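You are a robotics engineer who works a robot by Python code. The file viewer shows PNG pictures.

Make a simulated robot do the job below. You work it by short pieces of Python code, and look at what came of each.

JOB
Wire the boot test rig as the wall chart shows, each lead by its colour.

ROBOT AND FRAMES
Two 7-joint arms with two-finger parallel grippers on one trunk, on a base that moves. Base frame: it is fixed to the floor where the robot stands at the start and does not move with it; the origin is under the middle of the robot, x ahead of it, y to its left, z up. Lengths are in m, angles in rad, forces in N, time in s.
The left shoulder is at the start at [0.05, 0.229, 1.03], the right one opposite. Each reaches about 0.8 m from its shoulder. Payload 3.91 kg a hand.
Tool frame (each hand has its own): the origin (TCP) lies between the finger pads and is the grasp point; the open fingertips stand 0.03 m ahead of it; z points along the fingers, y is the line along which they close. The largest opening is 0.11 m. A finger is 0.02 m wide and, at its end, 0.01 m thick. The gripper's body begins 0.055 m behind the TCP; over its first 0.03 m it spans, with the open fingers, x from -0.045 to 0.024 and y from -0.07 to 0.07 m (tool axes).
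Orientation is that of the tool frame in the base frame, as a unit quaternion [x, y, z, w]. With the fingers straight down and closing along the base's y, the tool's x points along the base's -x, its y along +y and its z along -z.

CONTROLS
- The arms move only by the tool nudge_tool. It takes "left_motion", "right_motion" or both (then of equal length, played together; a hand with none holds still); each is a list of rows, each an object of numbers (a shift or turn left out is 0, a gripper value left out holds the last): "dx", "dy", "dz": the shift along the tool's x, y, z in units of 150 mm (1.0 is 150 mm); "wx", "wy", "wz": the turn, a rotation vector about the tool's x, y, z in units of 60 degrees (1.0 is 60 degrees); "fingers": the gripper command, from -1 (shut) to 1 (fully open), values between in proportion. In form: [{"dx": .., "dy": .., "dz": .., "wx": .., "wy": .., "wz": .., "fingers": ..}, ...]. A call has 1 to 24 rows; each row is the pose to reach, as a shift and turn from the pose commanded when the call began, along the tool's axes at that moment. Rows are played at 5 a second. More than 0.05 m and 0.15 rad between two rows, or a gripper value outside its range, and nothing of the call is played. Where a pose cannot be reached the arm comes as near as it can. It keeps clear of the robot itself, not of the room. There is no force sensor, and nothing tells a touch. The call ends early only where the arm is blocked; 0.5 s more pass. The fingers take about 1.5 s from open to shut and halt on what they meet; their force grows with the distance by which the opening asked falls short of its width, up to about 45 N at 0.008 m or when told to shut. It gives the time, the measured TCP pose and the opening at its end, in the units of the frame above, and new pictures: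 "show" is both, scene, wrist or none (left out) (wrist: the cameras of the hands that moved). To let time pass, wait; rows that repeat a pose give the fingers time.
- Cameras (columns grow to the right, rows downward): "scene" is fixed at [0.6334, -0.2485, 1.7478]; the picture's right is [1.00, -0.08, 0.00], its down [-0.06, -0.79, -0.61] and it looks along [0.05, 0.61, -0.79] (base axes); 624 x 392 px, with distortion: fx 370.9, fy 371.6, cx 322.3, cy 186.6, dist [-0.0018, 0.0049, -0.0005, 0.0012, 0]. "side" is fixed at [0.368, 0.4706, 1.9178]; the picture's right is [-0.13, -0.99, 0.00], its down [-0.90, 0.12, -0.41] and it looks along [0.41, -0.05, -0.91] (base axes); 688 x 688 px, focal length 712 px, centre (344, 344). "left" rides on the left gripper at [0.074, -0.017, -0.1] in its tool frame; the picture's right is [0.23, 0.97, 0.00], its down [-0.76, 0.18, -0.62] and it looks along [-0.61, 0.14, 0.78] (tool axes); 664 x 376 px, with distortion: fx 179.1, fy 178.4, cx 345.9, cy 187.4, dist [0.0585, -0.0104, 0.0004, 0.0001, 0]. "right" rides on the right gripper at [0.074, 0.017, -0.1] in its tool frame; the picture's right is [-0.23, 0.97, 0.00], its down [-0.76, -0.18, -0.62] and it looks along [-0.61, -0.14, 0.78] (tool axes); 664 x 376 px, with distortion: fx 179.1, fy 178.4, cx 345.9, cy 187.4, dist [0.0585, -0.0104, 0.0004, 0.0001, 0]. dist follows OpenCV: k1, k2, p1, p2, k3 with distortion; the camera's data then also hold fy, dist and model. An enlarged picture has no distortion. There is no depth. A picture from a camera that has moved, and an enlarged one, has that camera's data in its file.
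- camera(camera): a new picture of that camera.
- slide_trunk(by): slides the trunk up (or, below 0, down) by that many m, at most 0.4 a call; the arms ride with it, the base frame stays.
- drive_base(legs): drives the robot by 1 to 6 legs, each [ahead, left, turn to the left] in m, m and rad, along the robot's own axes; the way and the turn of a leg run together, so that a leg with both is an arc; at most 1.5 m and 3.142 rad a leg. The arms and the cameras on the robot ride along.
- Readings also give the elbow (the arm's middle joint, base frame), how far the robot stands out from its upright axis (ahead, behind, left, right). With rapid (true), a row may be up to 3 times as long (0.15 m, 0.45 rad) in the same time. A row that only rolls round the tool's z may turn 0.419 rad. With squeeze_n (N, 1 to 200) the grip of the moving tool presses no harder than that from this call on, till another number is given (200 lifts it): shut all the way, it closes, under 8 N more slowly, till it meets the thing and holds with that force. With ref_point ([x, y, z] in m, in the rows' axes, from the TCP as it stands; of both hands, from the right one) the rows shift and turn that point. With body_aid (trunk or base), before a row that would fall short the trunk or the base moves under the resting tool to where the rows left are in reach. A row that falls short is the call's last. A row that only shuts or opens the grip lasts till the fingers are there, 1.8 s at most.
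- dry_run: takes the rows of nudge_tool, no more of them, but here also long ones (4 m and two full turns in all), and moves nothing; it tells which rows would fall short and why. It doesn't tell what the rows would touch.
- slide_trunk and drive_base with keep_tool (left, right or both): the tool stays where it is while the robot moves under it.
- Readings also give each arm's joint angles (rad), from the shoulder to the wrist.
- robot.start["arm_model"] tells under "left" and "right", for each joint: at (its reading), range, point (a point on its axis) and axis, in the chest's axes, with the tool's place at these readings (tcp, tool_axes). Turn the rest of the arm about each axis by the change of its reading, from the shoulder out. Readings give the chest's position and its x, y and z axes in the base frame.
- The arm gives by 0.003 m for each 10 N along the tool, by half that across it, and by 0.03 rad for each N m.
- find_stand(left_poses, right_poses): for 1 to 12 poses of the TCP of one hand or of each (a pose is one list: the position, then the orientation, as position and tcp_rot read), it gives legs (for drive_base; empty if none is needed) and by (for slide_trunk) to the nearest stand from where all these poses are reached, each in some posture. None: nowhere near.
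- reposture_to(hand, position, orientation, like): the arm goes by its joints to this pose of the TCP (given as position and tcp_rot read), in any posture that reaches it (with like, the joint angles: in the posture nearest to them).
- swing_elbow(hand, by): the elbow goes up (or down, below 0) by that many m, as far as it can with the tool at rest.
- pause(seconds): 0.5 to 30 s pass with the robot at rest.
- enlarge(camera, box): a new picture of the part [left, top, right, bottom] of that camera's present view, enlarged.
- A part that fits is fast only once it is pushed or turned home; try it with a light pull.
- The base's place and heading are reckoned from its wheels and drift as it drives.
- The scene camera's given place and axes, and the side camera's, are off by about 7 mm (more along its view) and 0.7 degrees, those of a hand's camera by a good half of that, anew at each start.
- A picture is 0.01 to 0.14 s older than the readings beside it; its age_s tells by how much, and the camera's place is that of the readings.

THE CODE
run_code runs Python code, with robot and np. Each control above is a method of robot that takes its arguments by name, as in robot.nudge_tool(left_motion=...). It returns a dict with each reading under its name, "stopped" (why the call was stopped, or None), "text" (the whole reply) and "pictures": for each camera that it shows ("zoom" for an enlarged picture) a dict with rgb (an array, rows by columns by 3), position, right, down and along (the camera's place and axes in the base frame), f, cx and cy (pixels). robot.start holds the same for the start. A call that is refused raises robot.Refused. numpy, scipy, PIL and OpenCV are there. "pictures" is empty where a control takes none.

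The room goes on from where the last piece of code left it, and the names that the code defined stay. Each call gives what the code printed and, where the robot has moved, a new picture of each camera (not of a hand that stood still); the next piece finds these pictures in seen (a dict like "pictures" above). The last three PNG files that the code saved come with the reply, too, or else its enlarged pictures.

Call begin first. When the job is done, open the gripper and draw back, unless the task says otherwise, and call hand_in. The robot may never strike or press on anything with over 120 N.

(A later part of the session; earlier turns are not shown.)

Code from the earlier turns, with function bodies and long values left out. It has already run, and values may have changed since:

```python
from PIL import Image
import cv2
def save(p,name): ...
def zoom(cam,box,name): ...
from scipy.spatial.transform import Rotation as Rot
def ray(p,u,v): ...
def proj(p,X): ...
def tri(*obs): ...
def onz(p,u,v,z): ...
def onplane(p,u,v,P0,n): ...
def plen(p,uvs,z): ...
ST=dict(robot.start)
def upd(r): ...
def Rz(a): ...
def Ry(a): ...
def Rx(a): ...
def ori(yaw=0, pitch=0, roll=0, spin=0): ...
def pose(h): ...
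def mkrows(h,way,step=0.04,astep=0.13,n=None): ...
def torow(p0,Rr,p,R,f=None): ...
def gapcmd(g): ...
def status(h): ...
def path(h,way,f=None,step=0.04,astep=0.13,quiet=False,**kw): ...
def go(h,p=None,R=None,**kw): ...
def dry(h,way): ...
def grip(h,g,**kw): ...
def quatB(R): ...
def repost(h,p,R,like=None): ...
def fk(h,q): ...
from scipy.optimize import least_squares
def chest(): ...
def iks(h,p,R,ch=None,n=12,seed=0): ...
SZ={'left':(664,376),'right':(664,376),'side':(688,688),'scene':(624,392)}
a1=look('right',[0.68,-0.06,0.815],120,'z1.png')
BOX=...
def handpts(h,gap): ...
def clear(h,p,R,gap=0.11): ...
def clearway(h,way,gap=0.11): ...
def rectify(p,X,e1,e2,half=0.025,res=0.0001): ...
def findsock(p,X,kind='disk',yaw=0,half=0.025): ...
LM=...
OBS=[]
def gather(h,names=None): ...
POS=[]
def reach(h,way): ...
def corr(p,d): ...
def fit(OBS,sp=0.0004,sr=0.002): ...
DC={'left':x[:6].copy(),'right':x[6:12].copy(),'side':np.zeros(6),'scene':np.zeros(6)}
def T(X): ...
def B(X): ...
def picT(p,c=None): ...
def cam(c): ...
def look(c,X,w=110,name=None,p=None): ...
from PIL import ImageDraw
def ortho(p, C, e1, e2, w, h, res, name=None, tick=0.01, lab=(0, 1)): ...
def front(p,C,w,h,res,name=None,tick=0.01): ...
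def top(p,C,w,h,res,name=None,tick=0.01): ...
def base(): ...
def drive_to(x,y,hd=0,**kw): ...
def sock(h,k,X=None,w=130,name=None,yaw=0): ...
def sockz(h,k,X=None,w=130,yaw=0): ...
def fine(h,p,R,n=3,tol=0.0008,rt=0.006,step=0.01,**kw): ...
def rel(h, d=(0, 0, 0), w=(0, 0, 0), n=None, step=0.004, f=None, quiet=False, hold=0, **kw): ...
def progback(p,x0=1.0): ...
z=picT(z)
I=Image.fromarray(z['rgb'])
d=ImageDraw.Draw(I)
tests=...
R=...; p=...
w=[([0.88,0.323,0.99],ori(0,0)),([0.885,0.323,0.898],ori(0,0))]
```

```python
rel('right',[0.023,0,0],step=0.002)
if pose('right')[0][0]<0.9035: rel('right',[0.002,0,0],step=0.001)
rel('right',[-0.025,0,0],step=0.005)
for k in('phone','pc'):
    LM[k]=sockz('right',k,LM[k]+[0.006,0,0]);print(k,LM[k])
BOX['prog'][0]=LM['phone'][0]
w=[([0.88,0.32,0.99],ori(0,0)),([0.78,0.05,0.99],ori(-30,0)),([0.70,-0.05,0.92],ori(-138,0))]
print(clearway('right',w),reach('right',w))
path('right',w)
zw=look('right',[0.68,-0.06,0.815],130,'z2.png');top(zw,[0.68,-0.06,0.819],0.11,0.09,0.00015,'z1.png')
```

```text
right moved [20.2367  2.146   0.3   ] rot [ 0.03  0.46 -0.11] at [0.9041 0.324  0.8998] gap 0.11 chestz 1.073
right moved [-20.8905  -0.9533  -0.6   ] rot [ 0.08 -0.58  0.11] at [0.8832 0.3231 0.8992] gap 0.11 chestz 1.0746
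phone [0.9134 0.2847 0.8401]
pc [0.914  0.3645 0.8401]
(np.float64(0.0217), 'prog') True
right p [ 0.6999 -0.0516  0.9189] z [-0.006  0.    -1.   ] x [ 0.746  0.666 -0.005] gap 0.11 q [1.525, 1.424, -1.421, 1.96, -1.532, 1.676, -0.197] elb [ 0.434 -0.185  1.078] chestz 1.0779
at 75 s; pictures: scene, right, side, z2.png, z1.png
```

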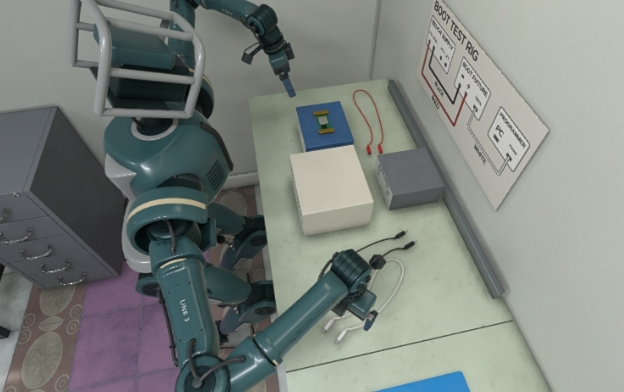

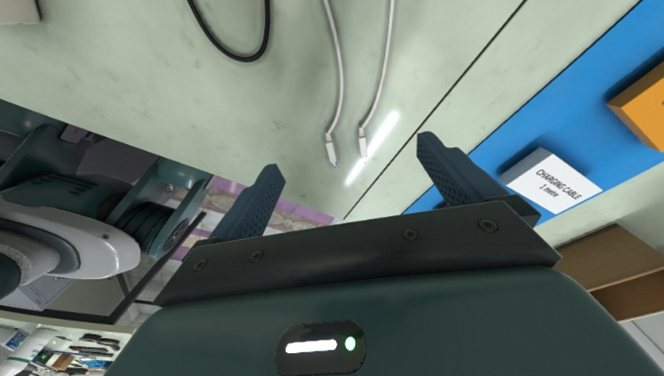

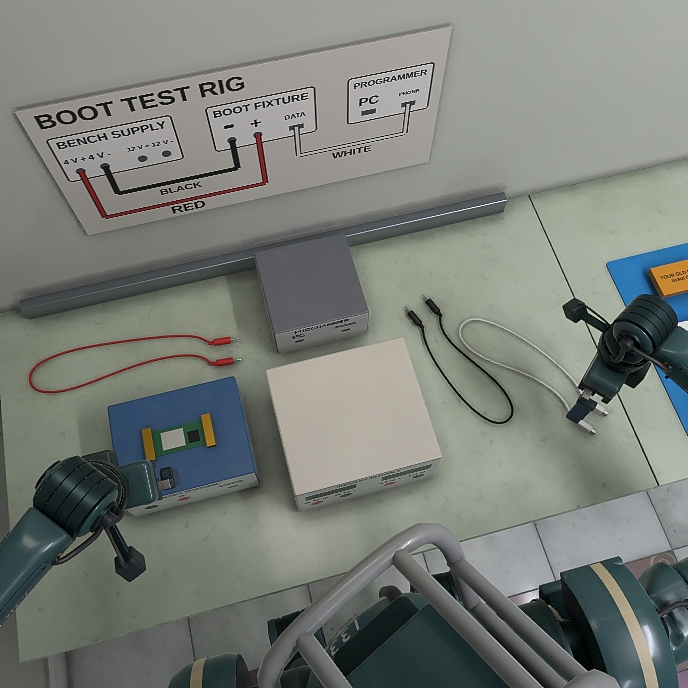

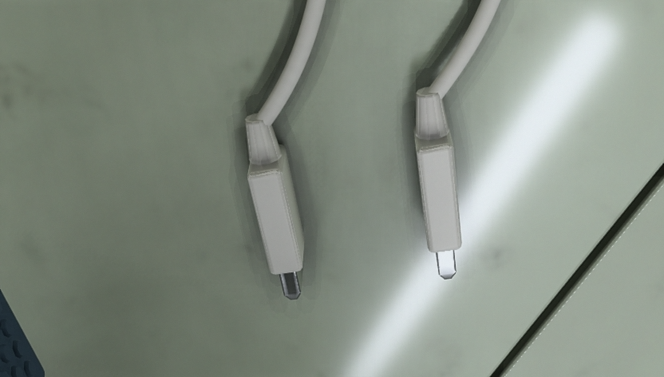

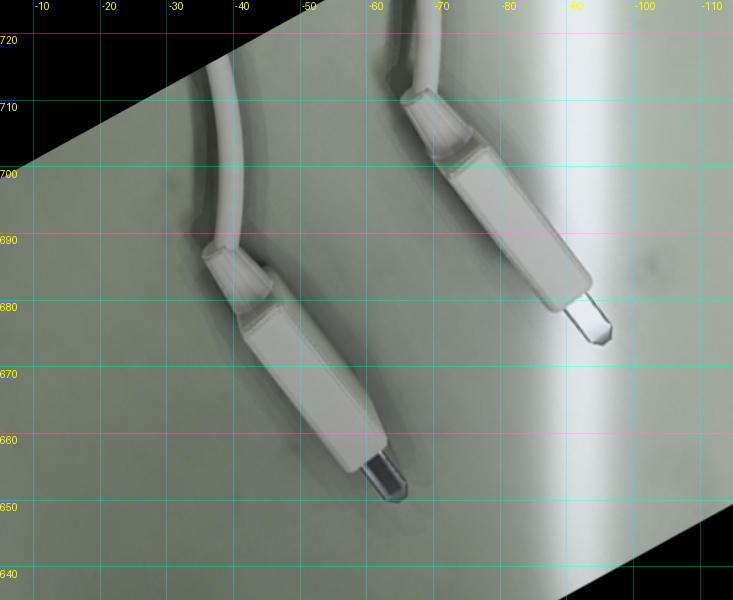

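```python
a1c=corr(a1,DC['right'])
for a,b in[((146,217),(462,247)),((163,191),(429,251)),((268,296),(453,146)),((288,266),(417,151)),((111,178),(447,278))]:
    print(tri((a1c,*a),(zw,*b)))
# table marks
print('mark',tri((a1c,70,180),(zw,*proj(zw,[0.6855,-0.1035,0.819]))))
X=tri((a1c,163,191),(zw,429,251))[0]
for uv in[(163,191),(172,153)]:
    o,d=ray(a1c,*uv);t=np.linalg.lstsq(d[:2,None],X[:2]-o[:2],rcond=None)[0];print(o+d*t)
for yaw in(-141,-110,-80,-50,-20):
  for roll in(-52,52):
    o=iks('right',[0.70,0.0,0.84],ori(yaw,0,roll),n=3)
    print(yaw,roll,ori(yaw,0,roll)[:,2].round(2),clear('right',[0.7,0,0.836],ori(yaw,0,roll),0.01),[(round(a,2),b.round(1),c.round(2)) for a,b,c in o[:1]])
```

```text
(array([ 0.6808, -0.0943,  0.8138]), array([0.0018, 0.0018]))
(array([ 0.6762, -0.0883,  0.8145]), array([0.0011, 0.0011]))
(array([ 0.7021, -0.0777,  0.8151]), array([0.0019, 0.0019]))
(array([ 0.6968, -0.0717,  0.8144]), array([0.0016, 0.0016]))
(array([ 0.6717, -0.0964,  0.8143]), array([0.0011, 0.0011]))
mark (array([ 0.6775, -0.1104,  0.799 ]), array([0.0016, 0.0016]))
[ 0.6766 -0.0876  0.8131]
[ 0.6767 -0.0874  0.7991]
-141 -52 [-0.5   0.61 -0.62] (np.float64(0.0043), 'table') [(np.float64(0.28), array([ 1.4,  1.2, -1.7,  1.4, -0.8,  1.7, -0.5]), array([ 0.51, -0.16,  1.05]))]
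-141 52 [ 0.5  -0.61 -0.62] (np.float64(0.0043), 'table') [(np.float64(0.13), array([ 1.5,  1.1, -2.1,  2.4, -2.7,  1.8,  0.7]), array([ 0.52, -0.15,  1.06]))]
-110 -52 [-0.74  0.27 -0.62] (np.float64(0.0043), 'table') [(np.float64(0.11), array([ 1.6,  0.9, -2. ,  1.3, -0.9,  1.9, -0.9]), array([ 0.57, -0.12,  1.07]))]
-110 52 [ 0.74 -0.27 -0.62] (np.float64(0.0043), 'table') []
-80 -52 [-0.78 -0.14 -0.62] (np.float64(0.0043), 'table') [(np.float64(0.07), array([ 1.7,  0.8, -2.2,  1.4, -1.1,  1.9, -1.3]), array([ 0.61, -0.08,  1.1 ]))]
-80 52 [ 0.78  0.14 -0.62] (np.float64(0.0043), 'table') [(np.float64(0.12), array([-0.5,  0.6,  0.4,  2.4, -2.4,  1.1, -1.6]), array([ 0.28, -0.06,  0.84]))]
-50 -52 [-0.6  -0.51 -0.62] (np.float64(0.0043), 'table') [(np.float64(0.11), array([ 1.8,  0.7, -2.3,  1.6, -1.3,  1.9, -1.5]), array([ 0.62, -0.06,  1.12]))]
-50 52 [ 0.6   0.51 -0.62] (np.float64(0.0043), 'table') [(np.float64(0.37), array([-0.5,  0.8,  0.5,  2.1, -1.7,  1.1, -2.2]), array([ 0.29, -0.11,  0.88]))]
-20 -52 [-0.27 -0.74 -0.62] (np.float64(0.0043), 'table') [(np.float64(0.17), array([ 1.8,  0.7, -2.3,  1.9, -1.6,  1.8, -1.7]), array([ 0.62, -0.06,  1.13]))]
-20 52 [ 0.27  0.74 -0.62] (np.float64(0.0043), 'table') [(np.float64(0.46), array([-0.6,  2.1, -0.3,  1.9,  0.3,  0.8,  2.4]), array([ 0.47, -0.15,  1.2 ]))]
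at 75 s; pictures: none, as the robot has not moved
```

```python
w=[([0.69,-0.06,0.89],ori(-65,10))]
print(clearway('right',w),reach('right',w))
path('right',w)
zw2=look('right',[0.68,-0.07,0.812],130,'z2.png');top(zw2,[0.68,-0.07,0.819],0.11,0.09,0.00015,'z1.png')
```

```text
(np.float64(0.0561), 'table') True
right p [ 0.6906 -0.0571  0.8902] z [ 0.075 -0.158 -0.985] x [-0.423  0.889 -0.175] gap 0.11 q [1.428, 1.466, -1.424, 2.098, -1.756, 1.614, -1.393] elb [ 0.422 -0.187  1.074] chestz 1.0779
at 78 s; pictures: scene, right, side, z2.png, z1.png
```

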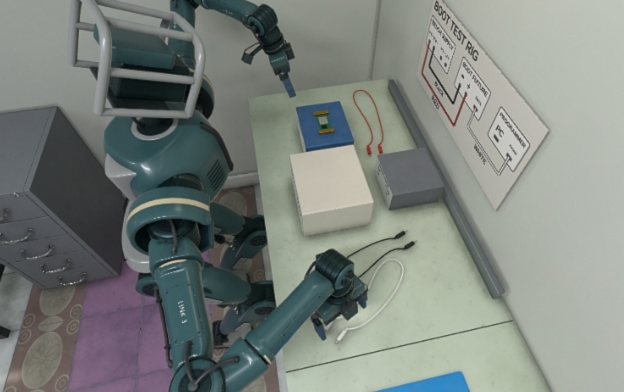

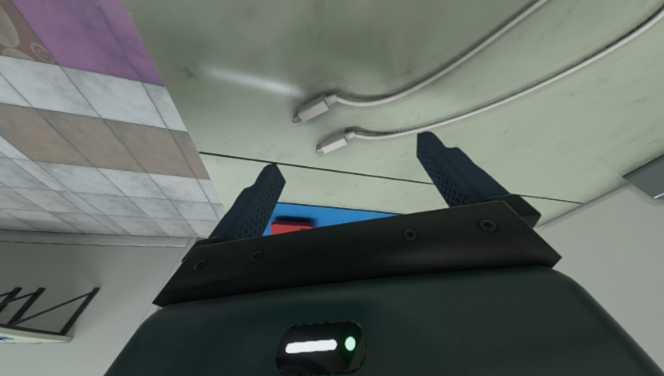

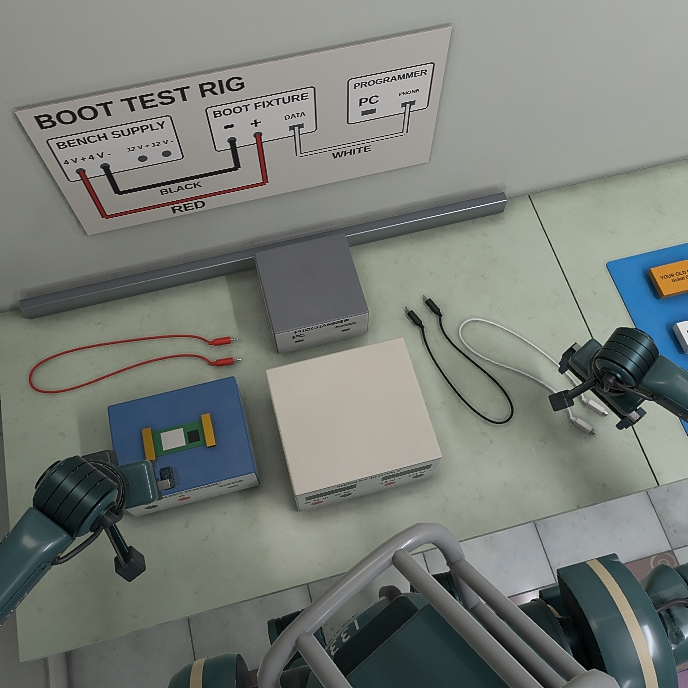

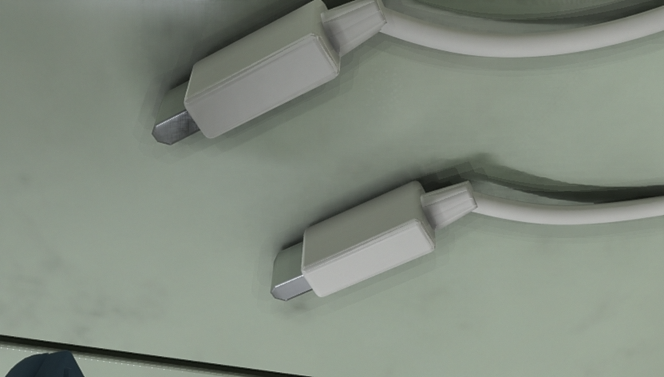

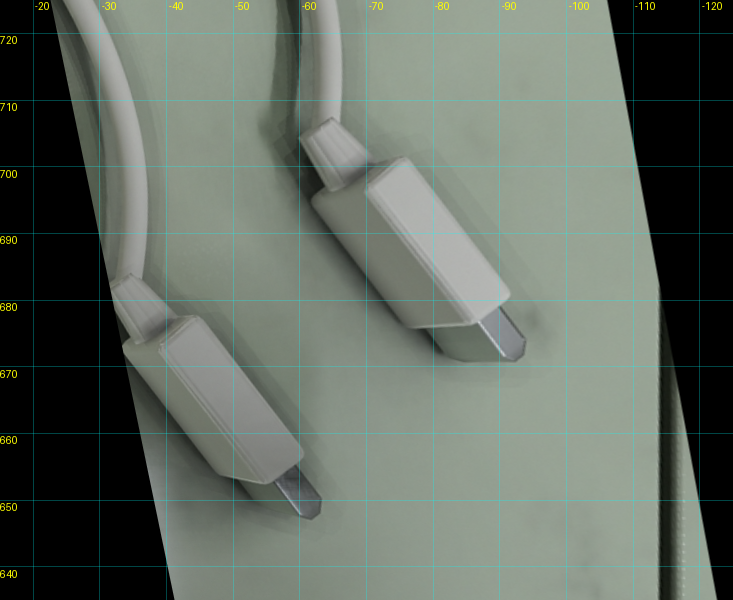

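```python
for a,b in[((321,296),(462,247)),((305,270),(429,251)),((436,248),(453,146)),((420,220),(417,151)),((272,294),(447,278)),((209,139),(303,269)),((186,110),(272,274)),((341,71),(282,170)),((322,33),(248,175)),((153,135),(293,298))]:
    print(tri((zw2,*a),(zw,*b)))
X=tri((zw2,305,270),(zw,429,251))[0]
for uv in[(305,270),(305,228)]:
    o,d=ray(zw2,*uv);t=np.linalg.lstsq(d[:2,None],X[:2]-o[:2],rcond=None)[0];print(o+d*t)
# table texture: best height by correlation of the two views
def planefit(pa,pb,C,zs_,half=0.02):
    out=[]
    for zz in zs_:
        c=np.array([C[0],C[1],zz]);A=rectify(pa,c,np.array([1.,0,0]),np.array([0,1.,0]),half,0.0002)[0][...,1].astype(np.float32);Bb=rectify(pb,c,np.array([1.,0,0]),np.array([0,1.,0]),half,0.0002)[0][...,1].astype(np.float32)
        f=lambda a:cv2.GaussianBlur(a,(0,0),2)-cv2.GaussianBlur(a,(0,0),12)
        A,Bb=f(A),f(Bb);m=cv2.matchTemplate(A,Bb[25:-25,25:-25],cv2.TM_CCOEFF_NORMED);_,mx,_,loc=cv2.minMaxLoc(m);out.append((zz,round(mx,2),(np.array(loc)-25)*0.2))
    return out
for o in planefit(zw,zw2,[0.683,-0.112],[0.798,0.8,0.802,0.804,0.806],0.014):print(o)
```

```text
(array([ 0.6811, -0.0957,  0.814 ]), array([0.0005, 0.0005]))
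(array([ 0.6769, -0.0886,  0.8154]), array([0.0005, 0.0005]))
(array([ 0.7023, -0.0792,  0.8145]), array([0.0008, 0.0008]))
(array([ 0.6976, -0.0725,  0.8156]), array([0.0006, 0.0006]))
(array([ 0.6709, -0.098 ,  0.8125]), array([0.0003, 0.0003]))
(array([ 0.6561, -0.0644,  0.8133]), array([0.0004, 0.0004]))
(array([ 0.6523, -0.0579,  0.8158]), array([0.0001, 0.0001]))
(array([ 0.6778, -0.0476,  0.8132]), array([0.001, 0.001]))
(array([ 0.6736, -0.041 ,  0.8149]), array([0.0009, 0.0009]))
(array([ 0.6459, -0.0667,  0.8112]), array([0.0003, 0.0003]))
[ 0.6772 -0.0886  0.8147]
[ 0.6765 -0.0886  0.7996]
(0.798, 0.39, array([-2.8, -1. ]))
(0.8, 0.43, array([-1.2, -5. ]))
(0.802, 0.51, array([ 0.4, -5. ]))
(0.804, 0.7, array([ 1.2, -2.6]))
(0.806, 0.7, array([ 2.2, -3. ]))
at 78 s; pictures: none, as the robot has not moved
```

```python
ZT=0.8
def intool(p):
    t,R=p['tool'];q=dict(p);q['position']=R.T@(p['position']-t)
    for k in('right','down','along'):q[k]=R.T@p[k]
    return q
def lookt(h,Xt,w=110,name=None):
    t,R=pose(h);return look(h,t+R@np.array(Xt),w,name)
for i,sgn in enumerate((1,-1)):
    z=intool(lookt('right',[0,sgn*0.055,0.01],110))
    ortho(z,[0,sgn*0.055,0.012],[-1,0,0],[0,0,1],0.05,0.06,0.00012,'z%d.png'%(i+1),0.005)
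print(z['position'])
```

```text
[ 0.0692  0.0176 -0.0974]
at 78 s; pictures: z1.png, z2.png
```

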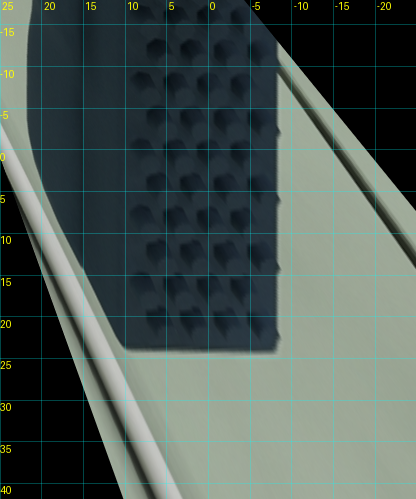

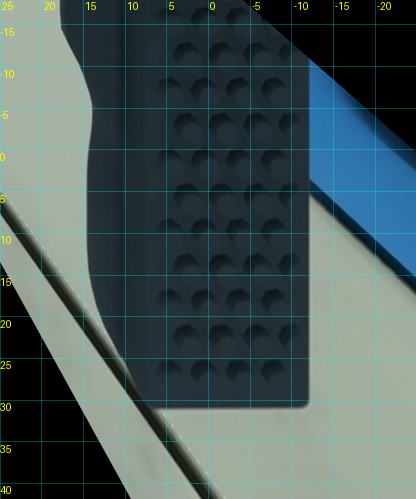

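```python
FO=[]
def rawtool(z,h):
    # undo the mount correction
    q=intool(z);Rn=np.stack([q['right'],q['down'],q['along']],1);Rc=Rn@Rot.from_rotvec(DC[h][3:]).as_matrix().T
    o={k:v for k,v in q.items() if k!='rgb'};o['position']=q['position']-Rc@DC[h][:3];o['right'],o['down'],o['along']=Rc.T;return o
for sgn,(a,b) in((1,(-0.0082,0.0243)),(-1,(-0.0121,0.0310))):
    z=lookt('right',[0,sgn*0.055,0.01],110);FO.append(('right',sgn,0.11,rawtool(z,'right'),proj(intool(z),[a,sgn*0.055,b])))
ZL={}
for i,sgn in enumerate((1,-1)):
    z=lookt('left',[0,sgn*0.055,0.01],110);ZL[sgn]=z
    ortho(intool(z),[0,sgn*0.055,0.012],[-1,0,0],[0,0,1],0.05,0.06,0.00012,'z%d.png'%(i+1),0.005)
print(intool(z)['position'],rawtool(z,'left'),FO[0][3])
```

```text
[ 0.0738 -0.0153 -0.1016] {'position': array([ 0.0735, -0.0163, -0.0995]), 'right': array([ 0.2264,  0.974 , -0.0015]), 'down': array([-0.7625,  0.1763, -0.6227]), 'along': array([-0.6062,  0.1422,  0.7825]), 'f': 1091.5, 'cx': 807.0, 'cy': 366.9, 'age_s': 0.024, 'tool': (array([0.6784, 0.6305, 1.0479]), array([[-0.9666,  0.0001,  0.2564],
       [ 0.0005,  1.    ,  0.0015],
       [-0.2564,  0.0016, -0.9666]]))} {'position': array([ 0.0724,  0.0166, -0.0997]), 'right': array([-0.2286,  0.9735,  0.0006]), 'down': array([-0.7612, -0.1784, -0.6234]), 'along': array([-0.6069, -0.1431,  0.7818]), 'f': 1091.5, 'cx': -126.5, 'cy': 379.0, 'age_s': 0.03, 'tool': (array([ 0.6906, -0.0571,  0.8902]), array([[-0.4231,  0.9029,  0.0752],
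       [ 0.889 ,  0.4298, -0.1578],
       [-0.1748,  0.    , -0.9846]]))}
at 78 s; pictures: z1.png, z2.png
```

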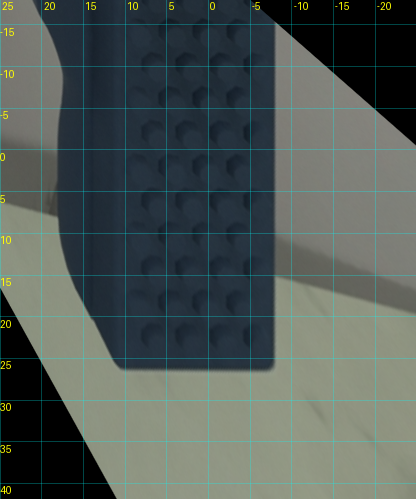

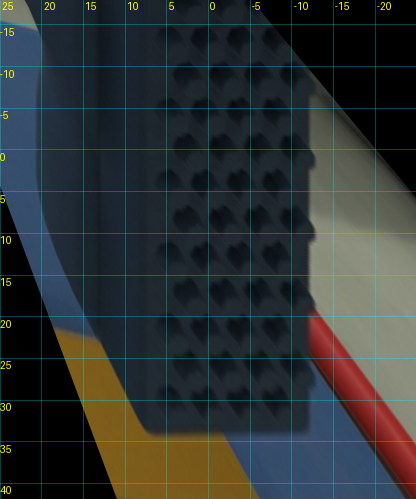

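```python
MOUNT={}
for h in('left','right'):
    ps=[];rs=[];seen_=set()
    for hh,k,p,uv,i in OBS:
        if hh!=h or i in seen_:continue
        seen_.add(i);t,R=POS[i];ps.append(R.T@(p['position']-t));rs.append(R.T@np.stack([p['right'],p['down'],p['along']],1))
    ps=np.array(ps);Rm=Rot.from_matrix(rs).mean()
    print(h,ps.mean(0),ps.std(0),Rm.as_matrix().T,(Rot.from_matrix(rs)*Rm.inv()).as_rotvec().std(0))
    MOUNT[h]=(ps.mean(0),Rm.as_matrix())
r=robot.pause(seconds=0.5);print(r['right_position'],ST['right_position'],r['right_tcp_rot'],ST['right_tcp_rot']);upd(r)
p=robot.camera(camera='right')['pictures']['right'];t,R=pose('right');print(R.T@(T(p['position'])-t))
r=robot.pause(seconds=0.5);print(r['right_position'],r['right_tcp_rot']);upd(r)
p=robot.camera(camera='right')['pictures']['right'];t,R=pose('right');print(R.T@(T(p['position'])-t))
save(cam('right'),'z1.png')
```

```text
left [ 0.0736 -0.0166 -0.1004] [0.0012 0.0006 0.0008] [[ 0.2269  0.9739 -0.0006]
 [-0.7621  0.1772 -0.6228]
 [-0.6064  0.1417  0.7824]] [0.0005 0.0018 0.0008]
right [ 0.0739  0.0165 -0.0997] [0.0006 0.0006 0.0006] [[-0.2277  0.9737  0.0015]
 [-0.7619 -0.1772 -0.623 ]
 [-0.6063 -0.143   0.7823]] [0.0017 0.0011 0.0005]
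[0.6923, 0.031, 0.8903] [0.6923, 0.0311, 0.8902] [0.48, 0.873, -0.041, 0.077] [0.477, 0.874, -0.042, 0.077]
[ 0.0725  0.0165 -0.0997]
[0.6924, 0.031, 0.8903] [0.48, 0.873, -0.041, 0.077]
[ 0.0725  0.0164 -0.0997]
at 79 s; pictures: scene, side, z1.png
```

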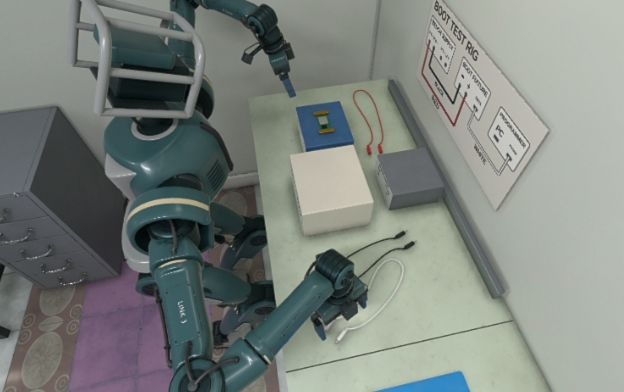

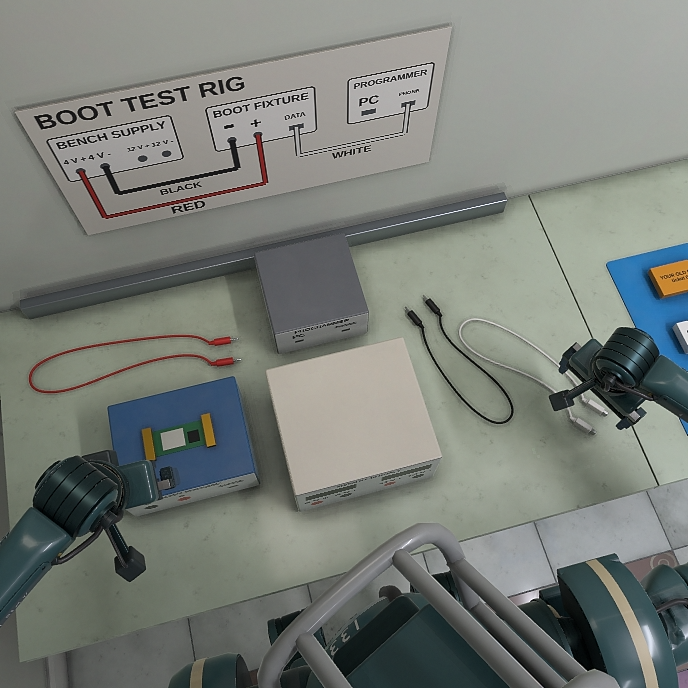

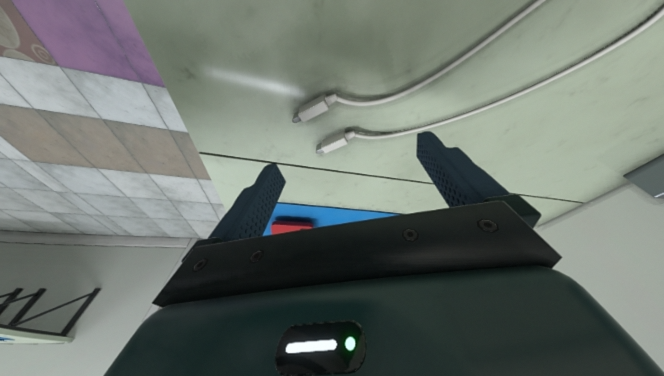

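```python
for sgn,(a,b) in((1,(-0.0079,0.0264)),(-1,(-0.0121,0.0340))):
    z=ZL[sgn];FO.append(('left',sgn,0.11,rawtool(z,'left'),proj(intool(z),[a,sgn*0.055,b])))
def nomcam(h):
    s_=1 if h=='right' else -1
    M=np.array([[-s_*0.2273,0.9738,0],[-0.762,-s_*0.1775,-0.623],[-0.6064,-s_*0.1424,0.7823]]).T
    return np.array([0.0738,s_*0.0168,-0.1]),Rot.from_matrix(M).as_matrix()
def setcam(p,pos,M):
    q=dict(p);q['position']=pos;q['right'],q['down'],q['along']=M.T;return q
def blend(p,h,tool):
    t,R=tool;a,M=nomcam(h);Mc=np.stack([p['right'],p['down'],p['along']],1)
    return setcam(p,(t+R@a+p['position'])/2,Mc)
OB2=[(h,k,blend(p,h,POS[i]),uv,i) for h,k,p,uv,i in OBS]
names=['f+','f-','data','4+','4-','12+','12-'];NP=len(POS)
def res(x):
    d={'left':x[:6],'right':x[6:12]};X=x[12:33].reshape(-1,3);F=x[33:36];E=x[36:].reshape(-1,6);r=[]
    for h,k,p,uv,i in OB2:
        r+=list((proj(corr(corr(p,E[i]),d[h]),X[names.index(k)])-uv)/p['f']/0.0003)
    for h,sgn,g,p,uv in FO:
        q=corr(setcam(p,*nomcam(h)),d[h]);r+=list((proj(q,[-0.01+F[0],sgn*(g/2+F[1]),0.03+F[2]])-uv)/p['f']/0.001)
    r+=list(x[:12]/np.tile([.003]*3+[.006]*3,2))+list(F/0.0006)+list((E/np.array([.0004]*3+[.0015]*3)).ravel())
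    return np.array(r)
s=least_squares(res,np.r_[np.zeros(12),np.ravel([LM[k] for k in names]),np.zeros(3+6*NP)],x_scale=0.001)
x=s.x;sd=np.sqrt(np.diag(np.linalg.inv(s.jac.T@s.jac)))
print(x[:6],sd[:6],x[6:12],sd[6:12],x[12:33].reshape(-1,3),x[33:36],sd[33:36],s.fun[2*len(OB2):2*len(OB2)+8],np.std(x[36:].reshape(-1,6),0),sep='\n')
DC['left']=x[:6].copy();DC['right']=x[6:12].copy()
for i,k in enumerate(names):LM[k]=x[12+3*i:15+3*i].copy()
def wristpic(raw,c):
    p=picT(raw);tool=pose(c);q=corr(blend(p,c,tool),DC[c]);q['tool']=tool;q['hand']=c;return q
def intool(p):
    h=p['hand'];return corr(setcam(p,*nomcam(h)),DC[h])
def toolpose(p):
    # tool pose that goes with this picture's camera pose
    q=intool(p);Mt=np.stack([q['right'],q['down'],q['along']],1);Mw=np.stack([p['right'],p['down'],p['along']],1);R=Mw@Mt.T
    return p['position']-R@q['position'],R
def cam(c):
    r=robot.camera(camera=c)['pictures'][c]
    return wristpic(r,c) if c in('left','right') else picT(r,c)
def look(c,X,w=110,name=None,p=None):
    if p is None: p=cam(c)
    u,v=proj(p,X);W,H=SZ[c];hh=w*H/W
    l=int(round(np.clip(u-w/2,0,W-w)));t=int(round(np.clip(v-hh/2,0,H-hh)))
    r=robot.enlarge(camera=c,box=[l,t,int(l+w),int(t+hh)])['pictures']['zoom']
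    z=wristpic(r,c) if c in('left','right') else picT(r,c)
    if name: save(z,name)
    return z
def settle(t=0.5): upd(robot.pause(seconds=t))
zw2=look('right',[0.68,-0.07,0.812],130);top(zw2,[0.68,-0.07,0.8145],0.11,0.09,0.00015,'z1.png')
```

```text
[-0.0002  0.0014 -0.0021 -0.      0.0025 -0.003 ]
[0.0003 0.0005 0.0005 0.0016 0.0013 0.001 ]
[ 0.0003  0.0011  0.0036  0.0008  0.0057 -0.0008]
[0.0002 0.0005 0.0005 0.0017 0.0012 0.001 ]
[[0.7032 0.5917 0.84  ]
 [0.7034 0.6417 0.8399]
 [0.7026 0.5166 0.84  ]
 [0.6454 0.3991 0.8402]
 [0.6454 0.3541 0.8402]
 [0.6453 0.2841 0.8402]
 [0.6453 0.2391 0.8402]]
[-0.0001  0.0007 -0.0002]
[0.0004 0.0002 0.0005]
[-0.4115 -0.2255 -0.1947  0.1956  0.0138 -0.7668 -0.1759  0.7236]
[0.0003 0.0003 0.0004 0.0009 0.0009 0.0009]
at 79 s; pictures: z1.png
```

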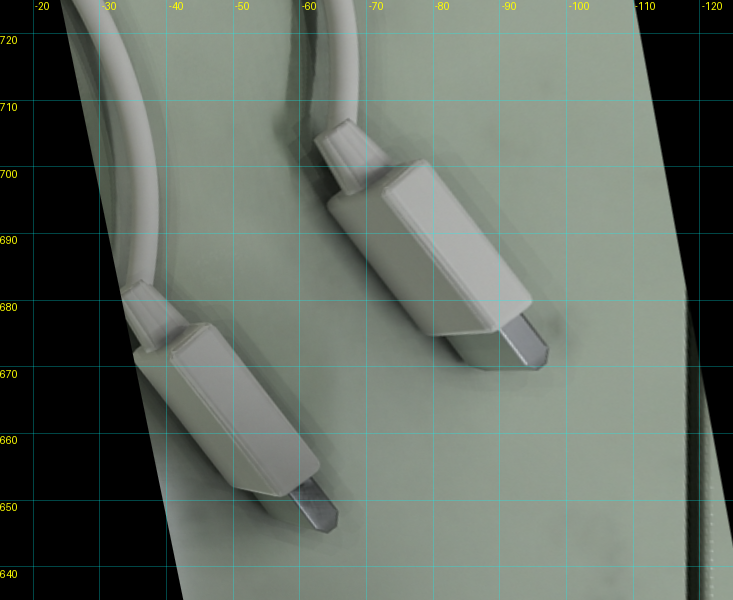

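```python
R=ori(-142,0);yh=R[:,1];P2=np.array([0.6885,-0.0835,0.841])
tgt=P2+0.021*yh
path('right',[(tgt+[0,0,0.04],R)],f=gapcmd(0.06))
settle();fine('right',tgt+[0,0,0.015],R,n=1)
go('right',tgt,R,step=0.005);settle()
z=look('right',P2-[0,0,0.03],110,'z1.png');print(toolpose(z)[0])
zs_=look('side',P2-[0,0,0.03],115,'z2.png')
```

```text
right p [ 0.7013 -0.1002  0.8796] z [-0.002  0.001 -1.   ] x [ 0.787  0.617 -0.001] gap 0.0604 q [1.347, 1.487, -1.36, 1.859, -1.592, 1.566, -0.302] elb [ 0.415 -0.191  1.07 ] chestz 1.0779
right p [ 0.7014 -0.1003  0.8574] z [-0.002  0.001 -1.   ] x [ 0.785  0.619 -0.001] gap 0.0604 q [1.302, 1.482, -1.386, 1.852, -1.614, 1.501, -0.305] elb [ 0.418 -0.189  1.069] chestz 1.0779
right p [ 0.7016 -0.1002  0.8404] z [ 0.007 -0.002 -1.   ] x [0.791 0.612 0.004] gap 0.0604 q [1.271, 1.48, -1.403, 1.852, -1.637, 1.447, -0.291] elb [ 0.418 -0.188  1.068] chestz 1.0779
[ 0.7017 -0.1004  0.8405]
at 85 s; pictures: scene, right, side, z1.png, z2.png
```

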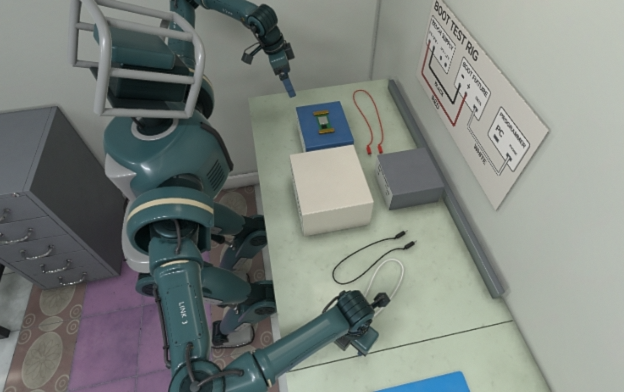

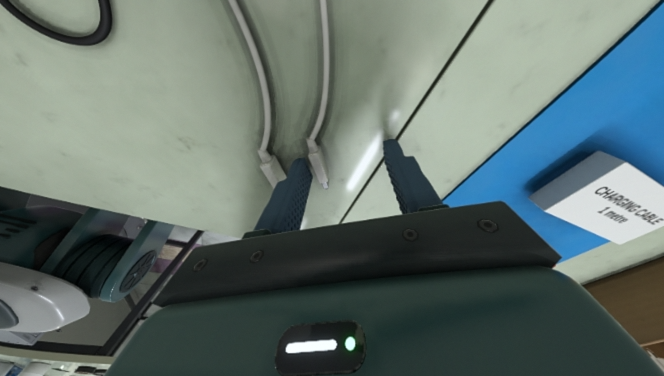

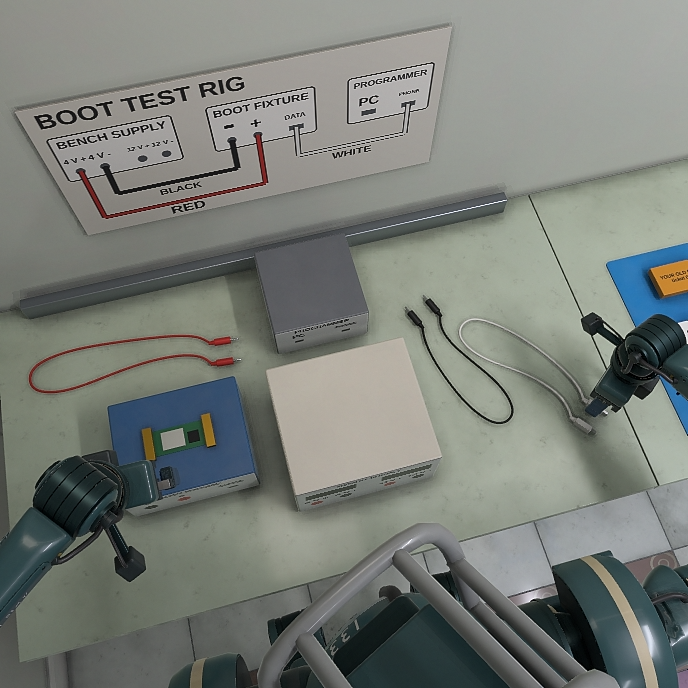

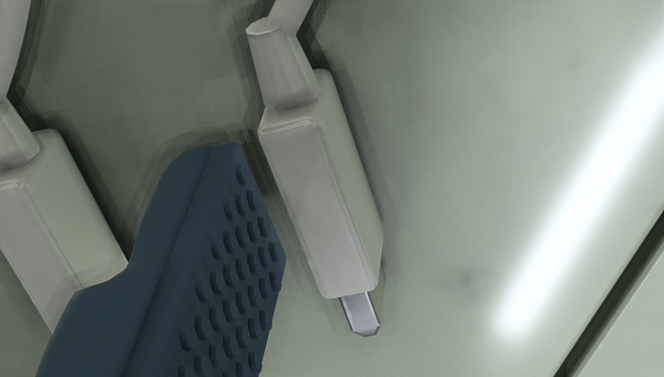

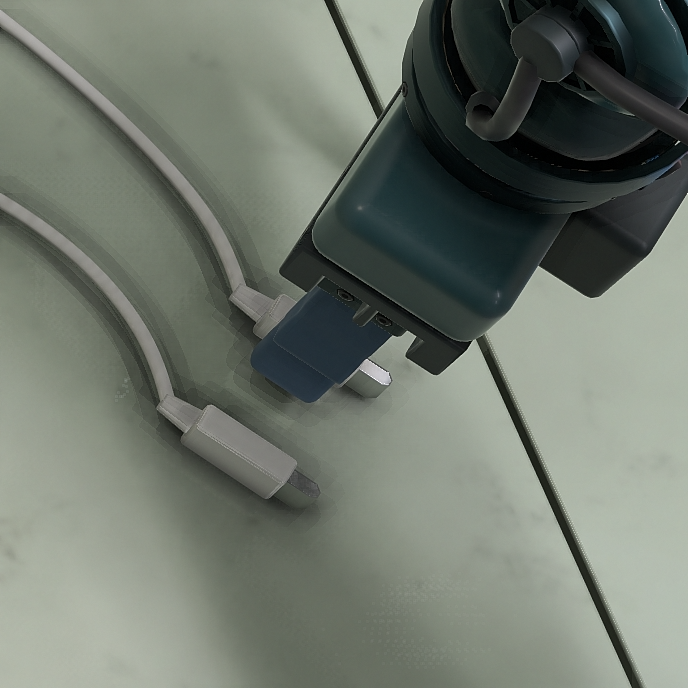

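```python
def relway(h,ds,f=None,**kw):
    p0,Rr=pose(h);rows=[torow(p0,Rr,p0+np.array(d),Rr,f) for d in ds]
    r=upd(robot.nudge_tool(**{h+'_motion':rows},**kw));print('moved',(pose(h)[0]-p0)*1000,'at',pose(h)[0]);return r
up=np.array([0,0,1.])
seq=[(2,-.5),(4,-1),(5,-1),(6,-.4),(7,.2),(8,.7),(9,1.2),(10,1.6),(11,1.9),(12,2.1),(14,2.1),(16,2),(18,1.5),(20,1)]
relway('right',[(a*yh+b*up)/1000 for a,b in seq]);settle()
z=look('right',P2-[0,0,0.03]+0.015*yh,110,'z1.png')
zs_=look('side',P2-[0,0,0.03],115,'z2.png')
```

```text
moved [ 11.4108 -16.3827   0.6   ] at [ 0.7129 -0.1165  0.8412]
at 88 s; pictures: scene, right, side, z1.png, z2.png
```

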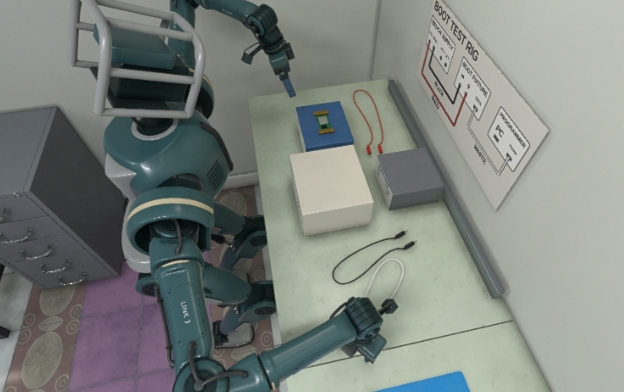

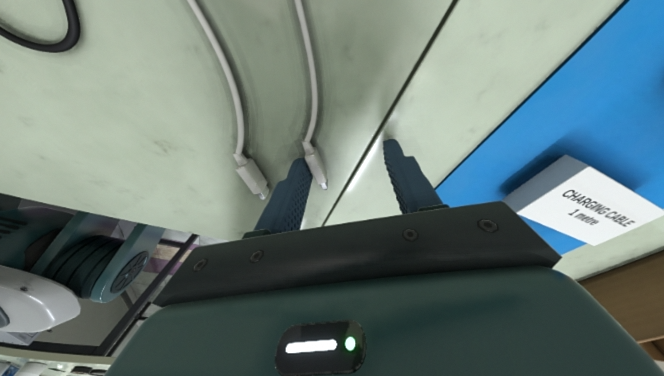

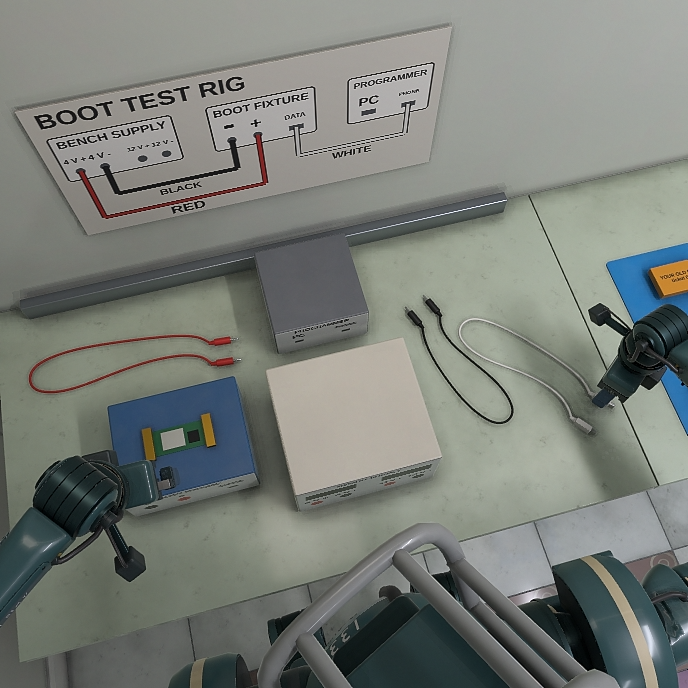

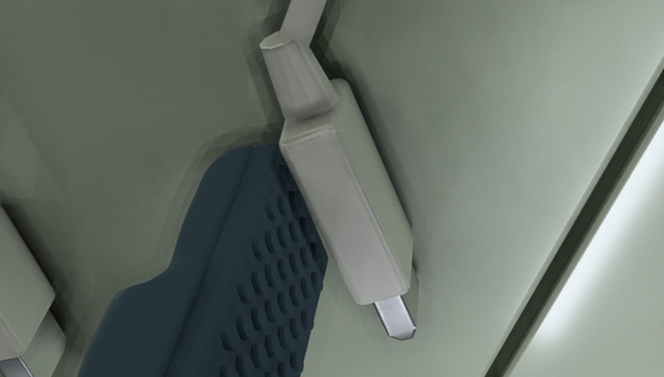

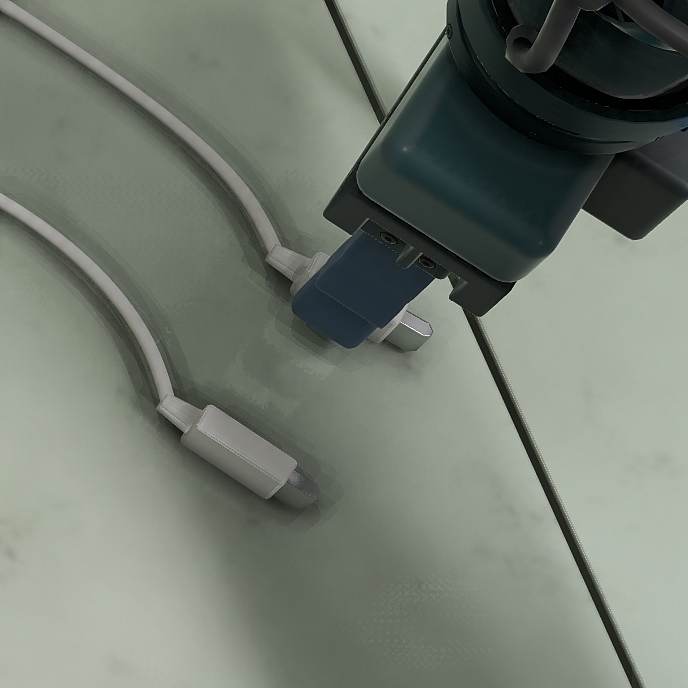

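```python
rel('right',-0.0255*yh+[0,0,-0.0025],step=0.008,f=gapcmd(0.03))
grip('right',0.0,squeeze_n=20);settle();print(ST['right_finger_gap'])
z=lookt('right',[0,0,0.03],110,'z1.png')
rel('right',[0,0,0.04],step=0.01)
w=[([0.70,-0.085,0.875],ori(-142,0,-56))]
print(clearway('right',w,0.01),reach('right',w))
path('right',w);settle()
z=lookt('right',[0,0,0.03],200,'z2.png')
zs_=look('side',[0.72,-0.06,0.83],200,'z3.png')
```

```text
right moved [-14.2369  21.0799  -2.7   ] rot [0. 0. 0.] at [ 0.6988 -0.0953  0.8386] gap 0.0306 chestz 1.0779
gap 0.0076
0.0073
right moved [ 0.2467 -0.4349 39.6   ] rot [ 0.   -0.   -0.11] at [ 0.6989 -0.0962  0.8782] gap 0.0073 chestz 1.0779
(np.float64(0.044), 'table') True
right p [ 0.6991 -0.0855  0.8762] z [-0.514  0.654 -0.555] x [ 0.787  0.617 -0.002] gap 0.0073 q [1.433, 1.161, -1.695, 1.065, -0.778, 2.014, -0.693] elb [ 0.511 -0.156  1.055] chestz 1.0751
at 95 s; pictures: scene, right, side, z1.png, z2.png, z3.png
```

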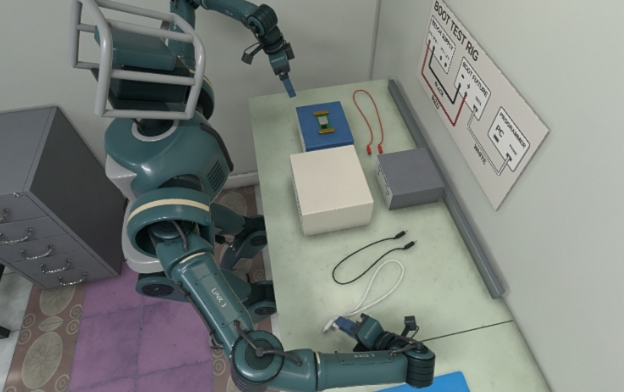

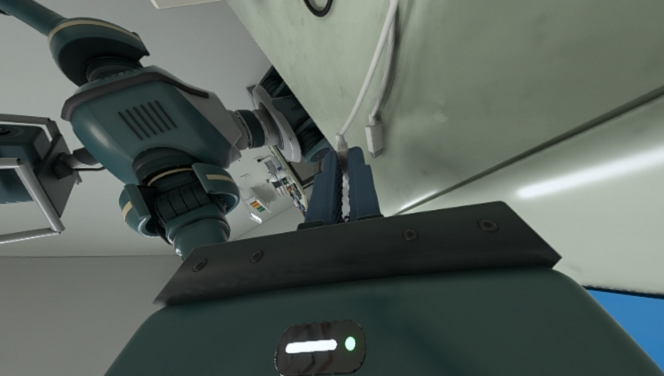

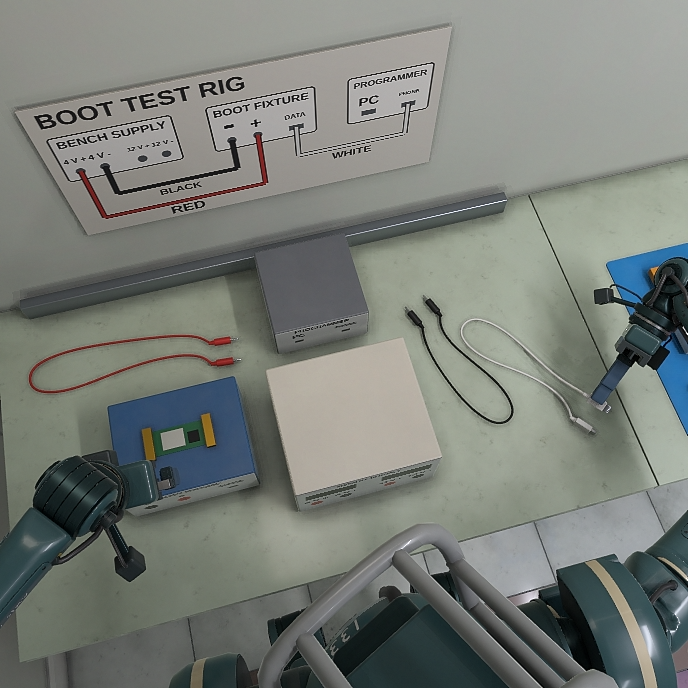

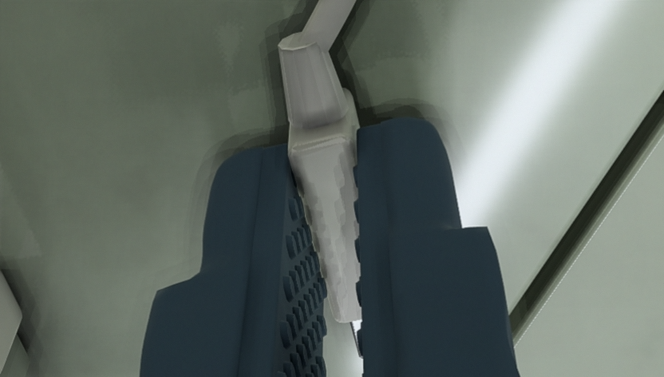

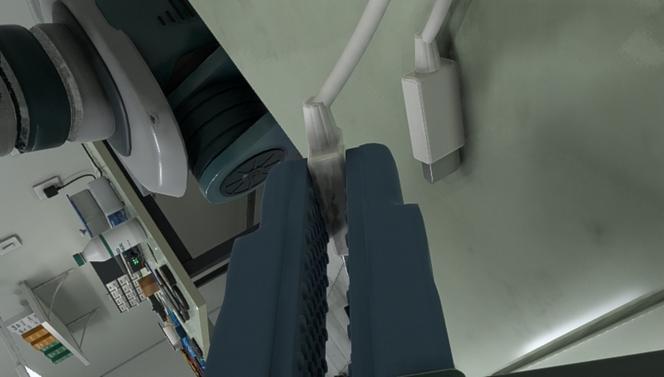

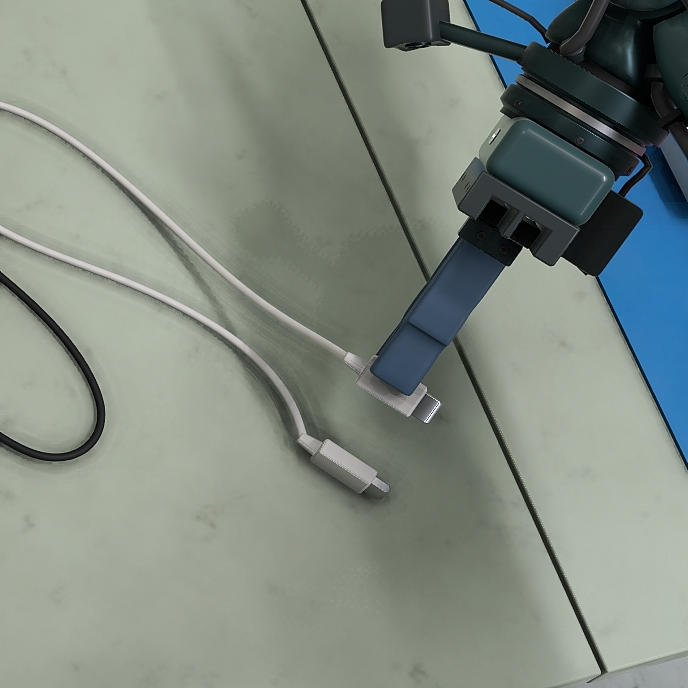

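```python
R=ori(-142,0,-56)
w=[([0.705,-0.095,0.834],R)]
print(clearway('right',w,0.014),reach('right',w))
path('right',w,step=0.008);settle()
zs_=look('side',[0.69,-0.07,0.81],115,'z1.png')
grip('right',0.015);settle()
zs_=look('side',[0.69,-0.07,0.81],115,'z2.png')
rel('right',0.025*yh+[0,0,0.001],step=0.003);rel('right',[0,0,0.04],step=0.01)
zs_=look('side',[0.69,-0.07,0.81],115,'z3.png')
```

```text
(np.float64(0.0048), 'table') True
right p [ 0.7028 -0.0949  0.8327] z [-0.51   0.654 -0.558] x [0.787 0.617 0.003] gap 0.0073 q [1.339, 1.093, -1.703, 0.93, -0.808, 1.984, -0.82] elb [ 0.523 -0.147  1.036] chestz 1.0751
gap 0.0147
right moved [ 19.0205 -18.3657   2.4   ] rot [ 0.03 -0.1  -0.05] at [ 0.7219 -0.1132  0.8353] gap 0.0147 chestz 1.0796
right moved [-0.1652 -1.2895 40.3   ] rot [-0.03  0.1   0.05] at [ 0.7217 -0.1145  0.8756] gap 0.0147 chestz 1.0818
at 102 s; pictures: scene, right, side, z1.png, z2.png, z3.png
```

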